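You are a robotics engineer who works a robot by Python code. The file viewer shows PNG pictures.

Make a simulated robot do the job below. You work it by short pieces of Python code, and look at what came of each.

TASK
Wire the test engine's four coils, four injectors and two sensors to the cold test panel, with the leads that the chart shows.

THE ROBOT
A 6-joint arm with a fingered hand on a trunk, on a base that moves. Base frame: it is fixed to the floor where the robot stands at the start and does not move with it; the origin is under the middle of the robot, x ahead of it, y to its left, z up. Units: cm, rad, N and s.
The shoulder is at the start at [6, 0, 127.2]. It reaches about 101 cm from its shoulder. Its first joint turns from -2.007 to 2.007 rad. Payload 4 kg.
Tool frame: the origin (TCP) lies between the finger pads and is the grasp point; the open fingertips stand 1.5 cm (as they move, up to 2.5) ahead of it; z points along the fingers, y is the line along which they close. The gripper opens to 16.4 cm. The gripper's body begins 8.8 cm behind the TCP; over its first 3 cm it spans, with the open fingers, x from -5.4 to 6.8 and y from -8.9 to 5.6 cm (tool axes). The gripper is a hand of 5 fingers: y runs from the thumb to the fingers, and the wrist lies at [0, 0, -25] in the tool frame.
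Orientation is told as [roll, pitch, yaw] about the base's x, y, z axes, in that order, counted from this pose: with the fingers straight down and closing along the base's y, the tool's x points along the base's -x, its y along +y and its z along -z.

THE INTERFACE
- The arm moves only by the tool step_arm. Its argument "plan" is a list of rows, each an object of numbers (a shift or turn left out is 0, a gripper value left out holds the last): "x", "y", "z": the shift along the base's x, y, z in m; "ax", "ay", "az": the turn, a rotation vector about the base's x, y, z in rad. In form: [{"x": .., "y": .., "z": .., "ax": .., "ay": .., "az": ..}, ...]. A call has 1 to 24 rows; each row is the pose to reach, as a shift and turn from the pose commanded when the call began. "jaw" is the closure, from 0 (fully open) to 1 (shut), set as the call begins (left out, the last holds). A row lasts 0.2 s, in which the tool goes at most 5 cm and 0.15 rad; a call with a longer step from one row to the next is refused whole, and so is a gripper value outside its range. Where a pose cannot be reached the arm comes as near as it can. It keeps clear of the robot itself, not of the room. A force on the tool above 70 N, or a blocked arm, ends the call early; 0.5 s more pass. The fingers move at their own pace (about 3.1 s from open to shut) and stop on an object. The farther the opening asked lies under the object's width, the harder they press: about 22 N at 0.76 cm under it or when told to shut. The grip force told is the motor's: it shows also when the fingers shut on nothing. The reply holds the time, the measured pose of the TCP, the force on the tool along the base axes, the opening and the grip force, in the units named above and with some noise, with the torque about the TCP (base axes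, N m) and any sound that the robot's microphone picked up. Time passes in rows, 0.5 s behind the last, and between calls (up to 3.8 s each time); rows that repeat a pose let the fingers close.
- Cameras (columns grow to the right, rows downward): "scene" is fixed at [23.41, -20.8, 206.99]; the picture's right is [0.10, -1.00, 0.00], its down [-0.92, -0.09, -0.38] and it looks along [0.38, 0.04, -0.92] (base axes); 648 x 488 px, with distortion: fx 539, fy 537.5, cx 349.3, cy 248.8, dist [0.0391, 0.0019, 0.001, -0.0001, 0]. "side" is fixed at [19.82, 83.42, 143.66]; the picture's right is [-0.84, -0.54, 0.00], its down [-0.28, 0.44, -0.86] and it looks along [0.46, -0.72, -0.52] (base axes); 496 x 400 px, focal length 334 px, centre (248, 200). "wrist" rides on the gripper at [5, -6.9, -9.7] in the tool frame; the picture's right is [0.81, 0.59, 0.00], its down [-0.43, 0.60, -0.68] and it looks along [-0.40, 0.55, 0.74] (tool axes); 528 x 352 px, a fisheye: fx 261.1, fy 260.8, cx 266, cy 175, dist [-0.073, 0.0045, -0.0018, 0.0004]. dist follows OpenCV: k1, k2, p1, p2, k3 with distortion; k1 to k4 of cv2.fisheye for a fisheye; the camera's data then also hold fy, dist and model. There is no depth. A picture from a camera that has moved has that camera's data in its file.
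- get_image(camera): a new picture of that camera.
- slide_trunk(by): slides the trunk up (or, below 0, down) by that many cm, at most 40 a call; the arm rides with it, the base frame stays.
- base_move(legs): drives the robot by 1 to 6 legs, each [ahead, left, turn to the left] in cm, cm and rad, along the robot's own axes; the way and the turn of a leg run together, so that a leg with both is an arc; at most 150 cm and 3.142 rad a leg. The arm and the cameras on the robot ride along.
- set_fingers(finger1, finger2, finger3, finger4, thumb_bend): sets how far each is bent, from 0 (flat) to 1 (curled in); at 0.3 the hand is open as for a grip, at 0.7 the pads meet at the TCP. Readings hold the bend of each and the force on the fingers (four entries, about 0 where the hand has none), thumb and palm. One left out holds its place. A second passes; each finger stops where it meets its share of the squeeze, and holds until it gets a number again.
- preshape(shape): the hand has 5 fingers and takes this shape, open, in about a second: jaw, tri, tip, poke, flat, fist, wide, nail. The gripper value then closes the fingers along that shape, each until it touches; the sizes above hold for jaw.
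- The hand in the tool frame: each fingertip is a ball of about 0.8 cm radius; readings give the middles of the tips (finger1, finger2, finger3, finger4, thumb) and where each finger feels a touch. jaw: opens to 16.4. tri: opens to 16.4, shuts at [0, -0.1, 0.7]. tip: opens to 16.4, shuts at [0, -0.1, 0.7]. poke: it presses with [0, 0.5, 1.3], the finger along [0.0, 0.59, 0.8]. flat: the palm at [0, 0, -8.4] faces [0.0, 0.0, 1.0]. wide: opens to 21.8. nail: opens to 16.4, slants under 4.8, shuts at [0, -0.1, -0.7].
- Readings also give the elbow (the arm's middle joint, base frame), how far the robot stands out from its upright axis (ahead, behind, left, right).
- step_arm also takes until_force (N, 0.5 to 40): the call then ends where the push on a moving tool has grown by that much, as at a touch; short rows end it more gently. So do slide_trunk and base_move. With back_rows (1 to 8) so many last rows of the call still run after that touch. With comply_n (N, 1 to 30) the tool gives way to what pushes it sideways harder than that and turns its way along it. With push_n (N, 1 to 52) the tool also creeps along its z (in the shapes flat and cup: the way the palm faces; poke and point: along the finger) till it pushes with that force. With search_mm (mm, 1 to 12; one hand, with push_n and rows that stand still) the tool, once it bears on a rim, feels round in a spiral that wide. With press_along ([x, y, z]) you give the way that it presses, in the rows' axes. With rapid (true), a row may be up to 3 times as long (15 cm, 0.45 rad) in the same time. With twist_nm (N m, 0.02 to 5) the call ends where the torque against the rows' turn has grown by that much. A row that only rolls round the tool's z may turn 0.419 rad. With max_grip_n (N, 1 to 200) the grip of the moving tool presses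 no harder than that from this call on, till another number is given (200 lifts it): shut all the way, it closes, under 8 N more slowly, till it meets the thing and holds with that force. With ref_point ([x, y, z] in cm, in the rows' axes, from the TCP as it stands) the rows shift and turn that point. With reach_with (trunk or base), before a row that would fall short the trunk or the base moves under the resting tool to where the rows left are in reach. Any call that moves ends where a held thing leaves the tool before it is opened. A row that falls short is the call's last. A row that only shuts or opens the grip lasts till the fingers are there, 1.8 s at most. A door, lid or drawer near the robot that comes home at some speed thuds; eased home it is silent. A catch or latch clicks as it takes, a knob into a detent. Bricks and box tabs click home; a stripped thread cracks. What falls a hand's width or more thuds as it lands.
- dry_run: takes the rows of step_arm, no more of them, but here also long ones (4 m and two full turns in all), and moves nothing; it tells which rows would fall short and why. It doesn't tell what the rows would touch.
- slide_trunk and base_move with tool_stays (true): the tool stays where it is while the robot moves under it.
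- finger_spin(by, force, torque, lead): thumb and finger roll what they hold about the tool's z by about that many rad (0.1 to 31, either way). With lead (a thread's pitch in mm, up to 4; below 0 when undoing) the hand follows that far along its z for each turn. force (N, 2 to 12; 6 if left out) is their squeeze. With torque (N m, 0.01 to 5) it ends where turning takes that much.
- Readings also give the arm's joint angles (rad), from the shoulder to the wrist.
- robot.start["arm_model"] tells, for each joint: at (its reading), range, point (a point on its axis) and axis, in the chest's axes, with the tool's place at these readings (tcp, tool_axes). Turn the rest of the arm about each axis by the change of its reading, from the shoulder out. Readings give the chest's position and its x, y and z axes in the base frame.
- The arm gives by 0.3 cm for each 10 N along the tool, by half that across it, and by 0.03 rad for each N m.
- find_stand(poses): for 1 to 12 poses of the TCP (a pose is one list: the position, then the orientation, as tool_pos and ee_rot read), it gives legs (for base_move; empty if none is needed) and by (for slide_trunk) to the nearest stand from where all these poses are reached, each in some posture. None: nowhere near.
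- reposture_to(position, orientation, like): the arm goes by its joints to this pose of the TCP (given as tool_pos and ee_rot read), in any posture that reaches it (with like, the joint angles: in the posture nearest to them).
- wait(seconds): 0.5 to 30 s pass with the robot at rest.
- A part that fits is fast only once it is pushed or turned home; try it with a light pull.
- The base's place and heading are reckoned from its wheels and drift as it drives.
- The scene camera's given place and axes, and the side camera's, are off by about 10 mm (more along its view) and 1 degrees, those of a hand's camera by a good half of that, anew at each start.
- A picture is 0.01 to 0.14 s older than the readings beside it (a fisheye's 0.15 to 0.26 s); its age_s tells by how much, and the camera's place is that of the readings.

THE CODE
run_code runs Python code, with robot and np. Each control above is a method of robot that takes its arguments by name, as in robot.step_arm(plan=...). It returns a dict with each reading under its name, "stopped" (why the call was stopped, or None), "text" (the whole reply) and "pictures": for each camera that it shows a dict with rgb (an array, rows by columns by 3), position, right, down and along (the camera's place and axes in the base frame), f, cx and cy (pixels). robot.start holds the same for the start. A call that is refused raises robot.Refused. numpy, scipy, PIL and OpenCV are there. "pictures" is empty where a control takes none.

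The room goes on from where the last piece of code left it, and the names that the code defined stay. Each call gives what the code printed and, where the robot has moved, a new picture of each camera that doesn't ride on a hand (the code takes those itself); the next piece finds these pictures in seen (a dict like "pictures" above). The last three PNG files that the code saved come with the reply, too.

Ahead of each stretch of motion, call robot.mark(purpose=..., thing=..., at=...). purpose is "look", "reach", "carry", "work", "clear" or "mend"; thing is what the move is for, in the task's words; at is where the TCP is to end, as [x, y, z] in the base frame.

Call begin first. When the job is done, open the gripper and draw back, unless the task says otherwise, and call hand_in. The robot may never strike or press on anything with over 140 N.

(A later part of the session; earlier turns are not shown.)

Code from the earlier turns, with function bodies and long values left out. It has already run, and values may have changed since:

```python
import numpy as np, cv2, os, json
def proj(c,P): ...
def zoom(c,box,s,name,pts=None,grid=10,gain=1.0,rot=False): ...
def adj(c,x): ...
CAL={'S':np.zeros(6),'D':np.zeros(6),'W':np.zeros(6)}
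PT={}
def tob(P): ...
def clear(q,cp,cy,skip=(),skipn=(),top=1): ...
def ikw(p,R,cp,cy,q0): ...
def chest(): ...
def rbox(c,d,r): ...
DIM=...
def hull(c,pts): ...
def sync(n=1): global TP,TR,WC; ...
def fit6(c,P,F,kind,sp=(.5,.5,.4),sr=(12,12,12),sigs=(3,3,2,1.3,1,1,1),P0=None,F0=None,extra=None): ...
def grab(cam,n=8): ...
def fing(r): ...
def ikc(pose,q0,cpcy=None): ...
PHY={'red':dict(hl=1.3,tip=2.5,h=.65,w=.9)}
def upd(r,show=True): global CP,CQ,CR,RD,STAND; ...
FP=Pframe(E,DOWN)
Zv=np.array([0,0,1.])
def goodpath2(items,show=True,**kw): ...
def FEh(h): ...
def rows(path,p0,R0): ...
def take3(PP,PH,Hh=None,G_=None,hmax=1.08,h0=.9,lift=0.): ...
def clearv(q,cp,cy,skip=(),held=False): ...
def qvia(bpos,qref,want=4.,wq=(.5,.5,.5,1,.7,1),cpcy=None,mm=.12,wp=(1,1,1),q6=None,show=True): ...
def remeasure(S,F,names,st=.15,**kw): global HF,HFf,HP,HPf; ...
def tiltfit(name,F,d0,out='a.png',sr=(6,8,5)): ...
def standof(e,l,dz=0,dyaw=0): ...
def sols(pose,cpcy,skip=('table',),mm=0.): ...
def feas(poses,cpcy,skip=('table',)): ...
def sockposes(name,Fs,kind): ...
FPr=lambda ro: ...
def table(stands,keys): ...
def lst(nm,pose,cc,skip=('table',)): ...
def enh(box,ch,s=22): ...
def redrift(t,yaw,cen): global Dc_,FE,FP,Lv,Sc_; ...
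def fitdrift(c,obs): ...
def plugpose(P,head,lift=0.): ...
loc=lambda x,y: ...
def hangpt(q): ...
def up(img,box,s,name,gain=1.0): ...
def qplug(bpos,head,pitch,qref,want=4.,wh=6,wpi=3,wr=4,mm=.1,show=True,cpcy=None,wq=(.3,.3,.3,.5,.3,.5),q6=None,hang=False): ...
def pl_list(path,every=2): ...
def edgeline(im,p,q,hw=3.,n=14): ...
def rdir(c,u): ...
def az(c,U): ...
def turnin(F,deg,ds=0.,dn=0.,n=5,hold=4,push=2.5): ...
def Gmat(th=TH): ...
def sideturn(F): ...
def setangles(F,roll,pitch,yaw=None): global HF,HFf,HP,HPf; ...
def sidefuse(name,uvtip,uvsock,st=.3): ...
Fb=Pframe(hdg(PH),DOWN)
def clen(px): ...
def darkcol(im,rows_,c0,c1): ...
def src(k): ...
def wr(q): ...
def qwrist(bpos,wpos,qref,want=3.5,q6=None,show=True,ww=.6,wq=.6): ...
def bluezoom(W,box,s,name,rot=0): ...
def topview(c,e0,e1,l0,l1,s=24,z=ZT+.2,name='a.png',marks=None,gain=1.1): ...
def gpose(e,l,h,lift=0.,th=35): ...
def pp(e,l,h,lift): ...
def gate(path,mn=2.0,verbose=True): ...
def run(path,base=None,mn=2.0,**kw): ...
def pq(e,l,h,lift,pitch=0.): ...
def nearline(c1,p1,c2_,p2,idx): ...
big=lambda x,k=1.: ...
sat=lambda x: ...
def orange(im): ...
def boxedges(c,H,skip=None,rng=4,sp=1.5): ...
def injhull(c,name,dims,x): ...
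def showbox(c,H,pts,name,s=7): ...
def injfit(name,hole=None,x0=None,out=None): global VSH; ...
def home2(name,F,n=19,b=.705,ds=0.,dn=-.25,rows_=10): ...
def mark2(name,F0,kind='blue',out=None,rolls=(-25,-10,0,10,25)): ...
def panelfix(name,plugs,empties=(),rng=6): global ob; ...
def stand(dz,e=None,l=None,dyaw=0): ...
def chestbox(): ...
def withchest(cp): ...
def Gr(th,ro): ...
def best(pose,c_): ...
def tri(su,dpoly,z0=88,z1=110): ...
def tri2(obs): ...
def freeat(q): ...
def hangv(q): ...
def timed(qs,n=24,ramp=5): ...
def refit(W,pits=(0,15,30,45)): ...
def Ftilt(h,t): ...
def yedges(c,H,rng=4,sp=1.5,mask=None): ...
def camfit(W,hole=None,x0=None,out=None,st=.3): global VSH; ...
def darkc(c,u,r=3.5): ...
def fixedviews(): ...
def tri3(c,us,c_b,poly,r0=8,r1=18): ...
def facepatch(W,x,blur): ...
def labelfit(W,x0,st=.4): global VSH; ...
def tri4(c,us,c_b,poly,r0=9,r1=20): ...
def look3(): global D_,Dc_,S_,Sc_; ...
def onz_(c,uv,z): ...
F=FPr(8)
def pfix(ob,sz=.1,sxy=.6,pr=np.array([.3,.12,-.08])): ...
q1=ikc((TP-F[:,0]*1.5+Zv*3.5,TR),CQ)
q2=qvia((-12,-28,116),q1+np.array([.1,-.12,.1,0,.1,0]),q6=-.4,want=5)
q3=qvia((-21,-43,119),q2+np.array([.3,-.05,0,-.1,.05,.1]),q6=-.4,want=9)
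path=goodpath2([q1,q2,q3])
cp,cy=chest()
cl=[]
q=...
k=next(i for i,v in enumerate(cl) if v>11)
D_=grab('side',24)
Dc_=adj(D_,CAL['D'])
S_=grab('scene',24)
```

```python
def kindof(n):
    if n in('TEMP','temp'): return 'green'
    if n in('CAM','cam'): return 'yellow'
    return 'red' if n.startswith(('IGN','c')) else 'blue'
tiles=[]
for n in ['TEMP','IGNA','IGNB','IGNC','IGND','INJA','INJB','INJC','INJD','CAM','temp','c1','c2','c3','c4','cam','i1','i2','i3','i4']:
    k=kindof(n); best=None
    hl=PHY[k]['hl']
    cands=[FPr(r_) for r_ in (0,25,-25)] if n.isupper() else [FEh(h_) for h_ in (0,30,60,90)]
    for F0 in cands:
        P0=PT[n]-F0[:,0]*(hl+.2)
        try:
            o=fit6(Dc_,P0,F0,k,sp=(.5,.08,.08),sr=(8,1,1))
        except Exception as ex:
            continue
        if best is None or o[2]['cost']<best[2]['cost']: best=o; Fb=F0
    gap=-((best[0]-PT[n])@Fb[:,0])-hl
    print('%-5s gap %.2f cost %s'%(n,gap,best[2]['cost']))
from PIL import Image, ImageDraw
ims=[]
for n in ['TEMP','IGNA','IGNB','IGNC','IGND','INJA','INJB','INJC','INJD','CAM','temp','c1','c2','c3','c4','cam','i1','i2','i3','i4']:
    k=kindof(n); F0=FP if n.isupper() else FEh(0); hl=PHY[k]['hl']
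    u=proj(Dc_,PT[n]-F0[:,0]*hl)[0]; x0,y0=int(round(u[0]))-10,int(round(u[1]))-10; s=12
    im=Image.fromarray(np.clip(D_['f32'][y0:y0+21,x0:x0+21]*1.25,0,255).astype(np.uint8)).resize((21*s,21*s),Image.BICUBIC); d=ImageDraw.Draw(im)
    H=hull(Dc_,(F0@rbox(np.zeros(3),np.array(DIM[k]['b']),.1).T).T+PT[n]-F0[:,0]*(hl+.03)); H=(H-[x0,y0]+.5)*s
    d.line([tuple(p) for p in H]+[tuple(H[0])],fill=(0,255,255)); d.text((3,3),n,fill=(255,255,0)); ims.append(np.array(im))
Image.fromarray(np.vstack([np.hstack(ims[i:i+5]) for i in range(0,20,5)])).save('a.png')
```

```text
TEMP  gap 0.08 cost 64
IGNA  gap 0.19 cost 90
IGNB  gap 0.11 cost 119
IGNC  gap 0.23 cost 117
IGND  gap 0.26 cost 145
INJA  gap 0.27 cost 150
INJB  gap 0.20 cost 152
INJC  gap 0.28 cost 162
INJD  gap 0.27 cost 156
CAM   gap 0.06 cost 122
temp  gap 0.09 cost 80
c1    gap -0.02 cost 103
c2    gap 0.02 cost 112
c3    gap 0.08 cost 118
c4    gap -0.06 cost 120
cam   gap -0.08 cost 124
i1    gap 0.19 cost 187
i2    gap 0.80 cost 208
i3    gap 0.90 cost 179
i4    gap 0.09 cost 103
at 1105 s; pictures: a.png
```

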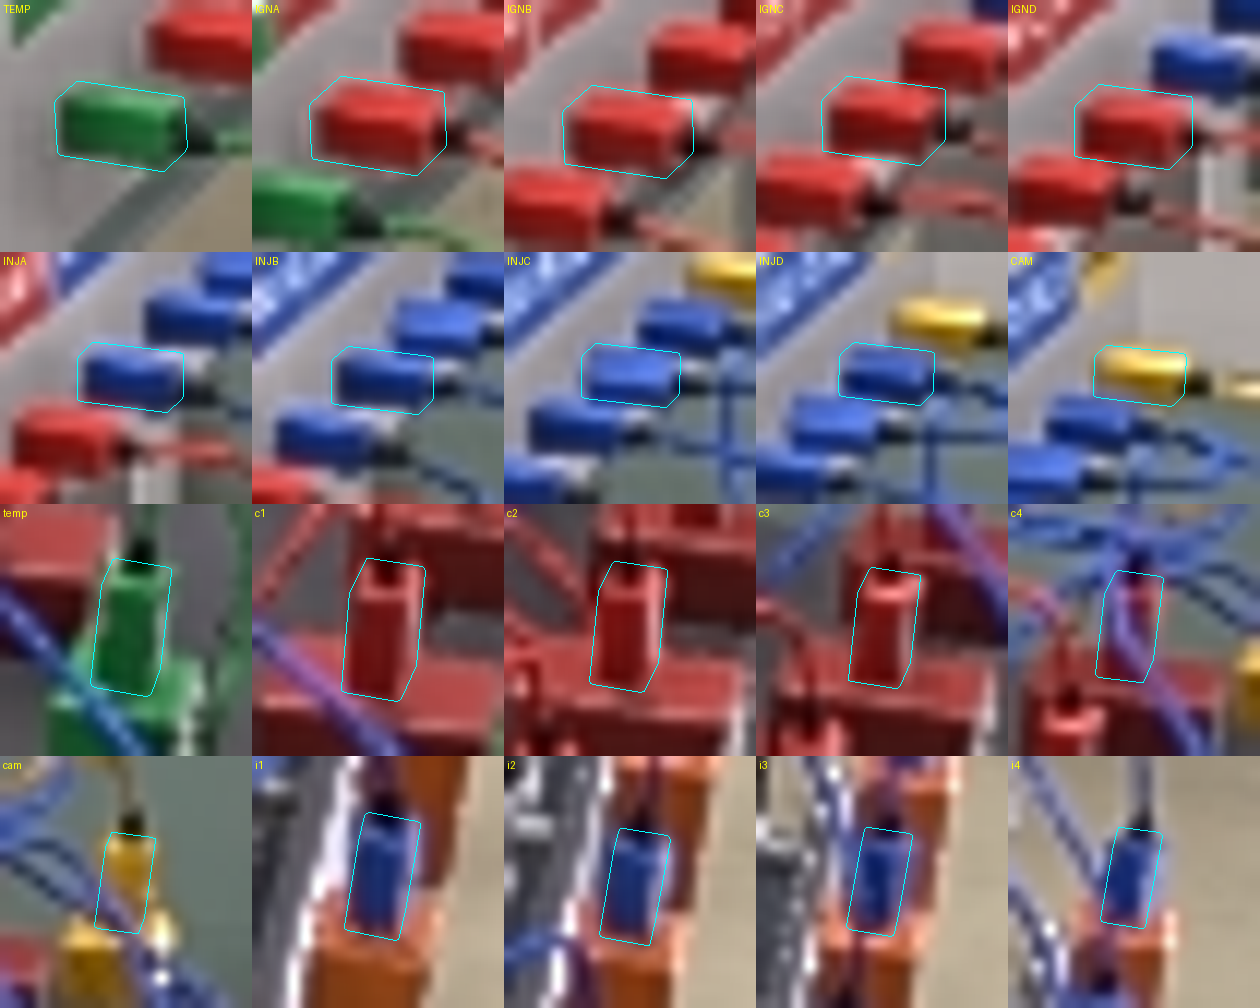

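```python
from scipy.ndimage import map_coordinates
im=D_['f32']; hs=np.arange(-1.2,4.61,.2)
for n in ['i1','i2','i3','i4']:
    U_=proj(Dc_,np.array([PT[n]+Zv*h for h in hs]))
    col=np.stack([map_coordinates(im[...,c],[U_[:,1],U_[:,0]],order=1) for c in range(3)],1)
    br=col[:,2]-col[:,0]; lum=col.mean(1)
    i0=np.argmax(br>0); z0=np.interp(0,br[i0-1:i0+1],hs[i0-1:i0+1])
    sel=(hs>2)&(hs<4.4); print(n,'orange->blue at %.2f'%z0,'brightest top at %.1f'%hs[(hs>1.2)&(hs<3.6)][np.argmax(col[(hs>1.2)&(hs<3.6),2])],'darkest boot at %.1f'%hs[sel][np.argmin(lum[sel])])
    print('   B',col[:,2].round().astype(int).tolist())
zoom(D_,(320,160,355,245),14,'a.png',grid=10,gain=1.3)
```

```text
i1 orange->blue at -0.15 brightest top at 2.2 darkest boot at 3.0
   B [38, 49, 50, 52, 52, 56, 63, 71, 78, 82, 84, 85, 85, 85, 86, 88, 98, 114, 107, 88, 61, 40, 32, 26, 24, 31, 41, 42, 42, 41]
i2 orange->blue at -0.05 brightest top at 2.2 darkest boot at 3.0
   B [24, 42, 58, 63, 66, 59, 56, 65, 73, 78, 81, 83, 84, 86, 88, 90, 98, 110, 100, 79, 57, 37, 30, 23, 26, 29, 33, 34, 33, 32]
i3 orange->blue at -0.08 brightest top at 2.4 darkest boot at 3.2
   B [40, 58, 93, 103, 73, 59, 66, 70, 73, 76, 81, 82, 79, 79, 79, 83, 92, 102, 113, 102, 67, 45, 34, 35, 47, 57, 64, 69, 77, 82]
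i4 orange->blue at -0.20 brightest top at 2.4 darkest boot at 2.8
   B [69, 85, 93, 95, 90, 79, 74, 77, 81, 85, 89, 91, 94, 93, 93, 95, 100, 106, 109, 86, 59, 54, 51, 58, 69, 76, 83, 86, 87, 90]
at 1105 s; pictures: a.png
```

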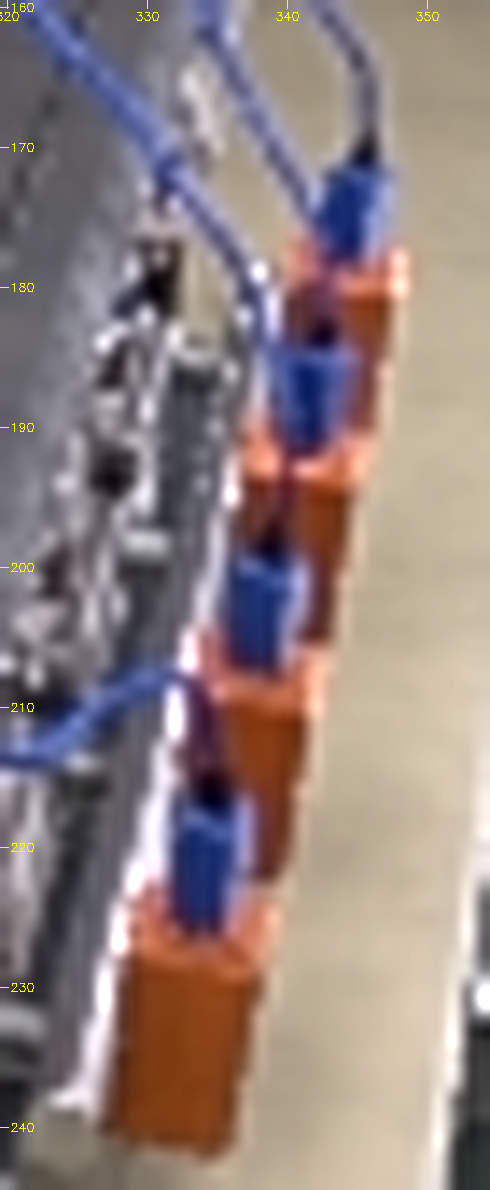

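Request:
hand_in()

```text
Handed in.
```

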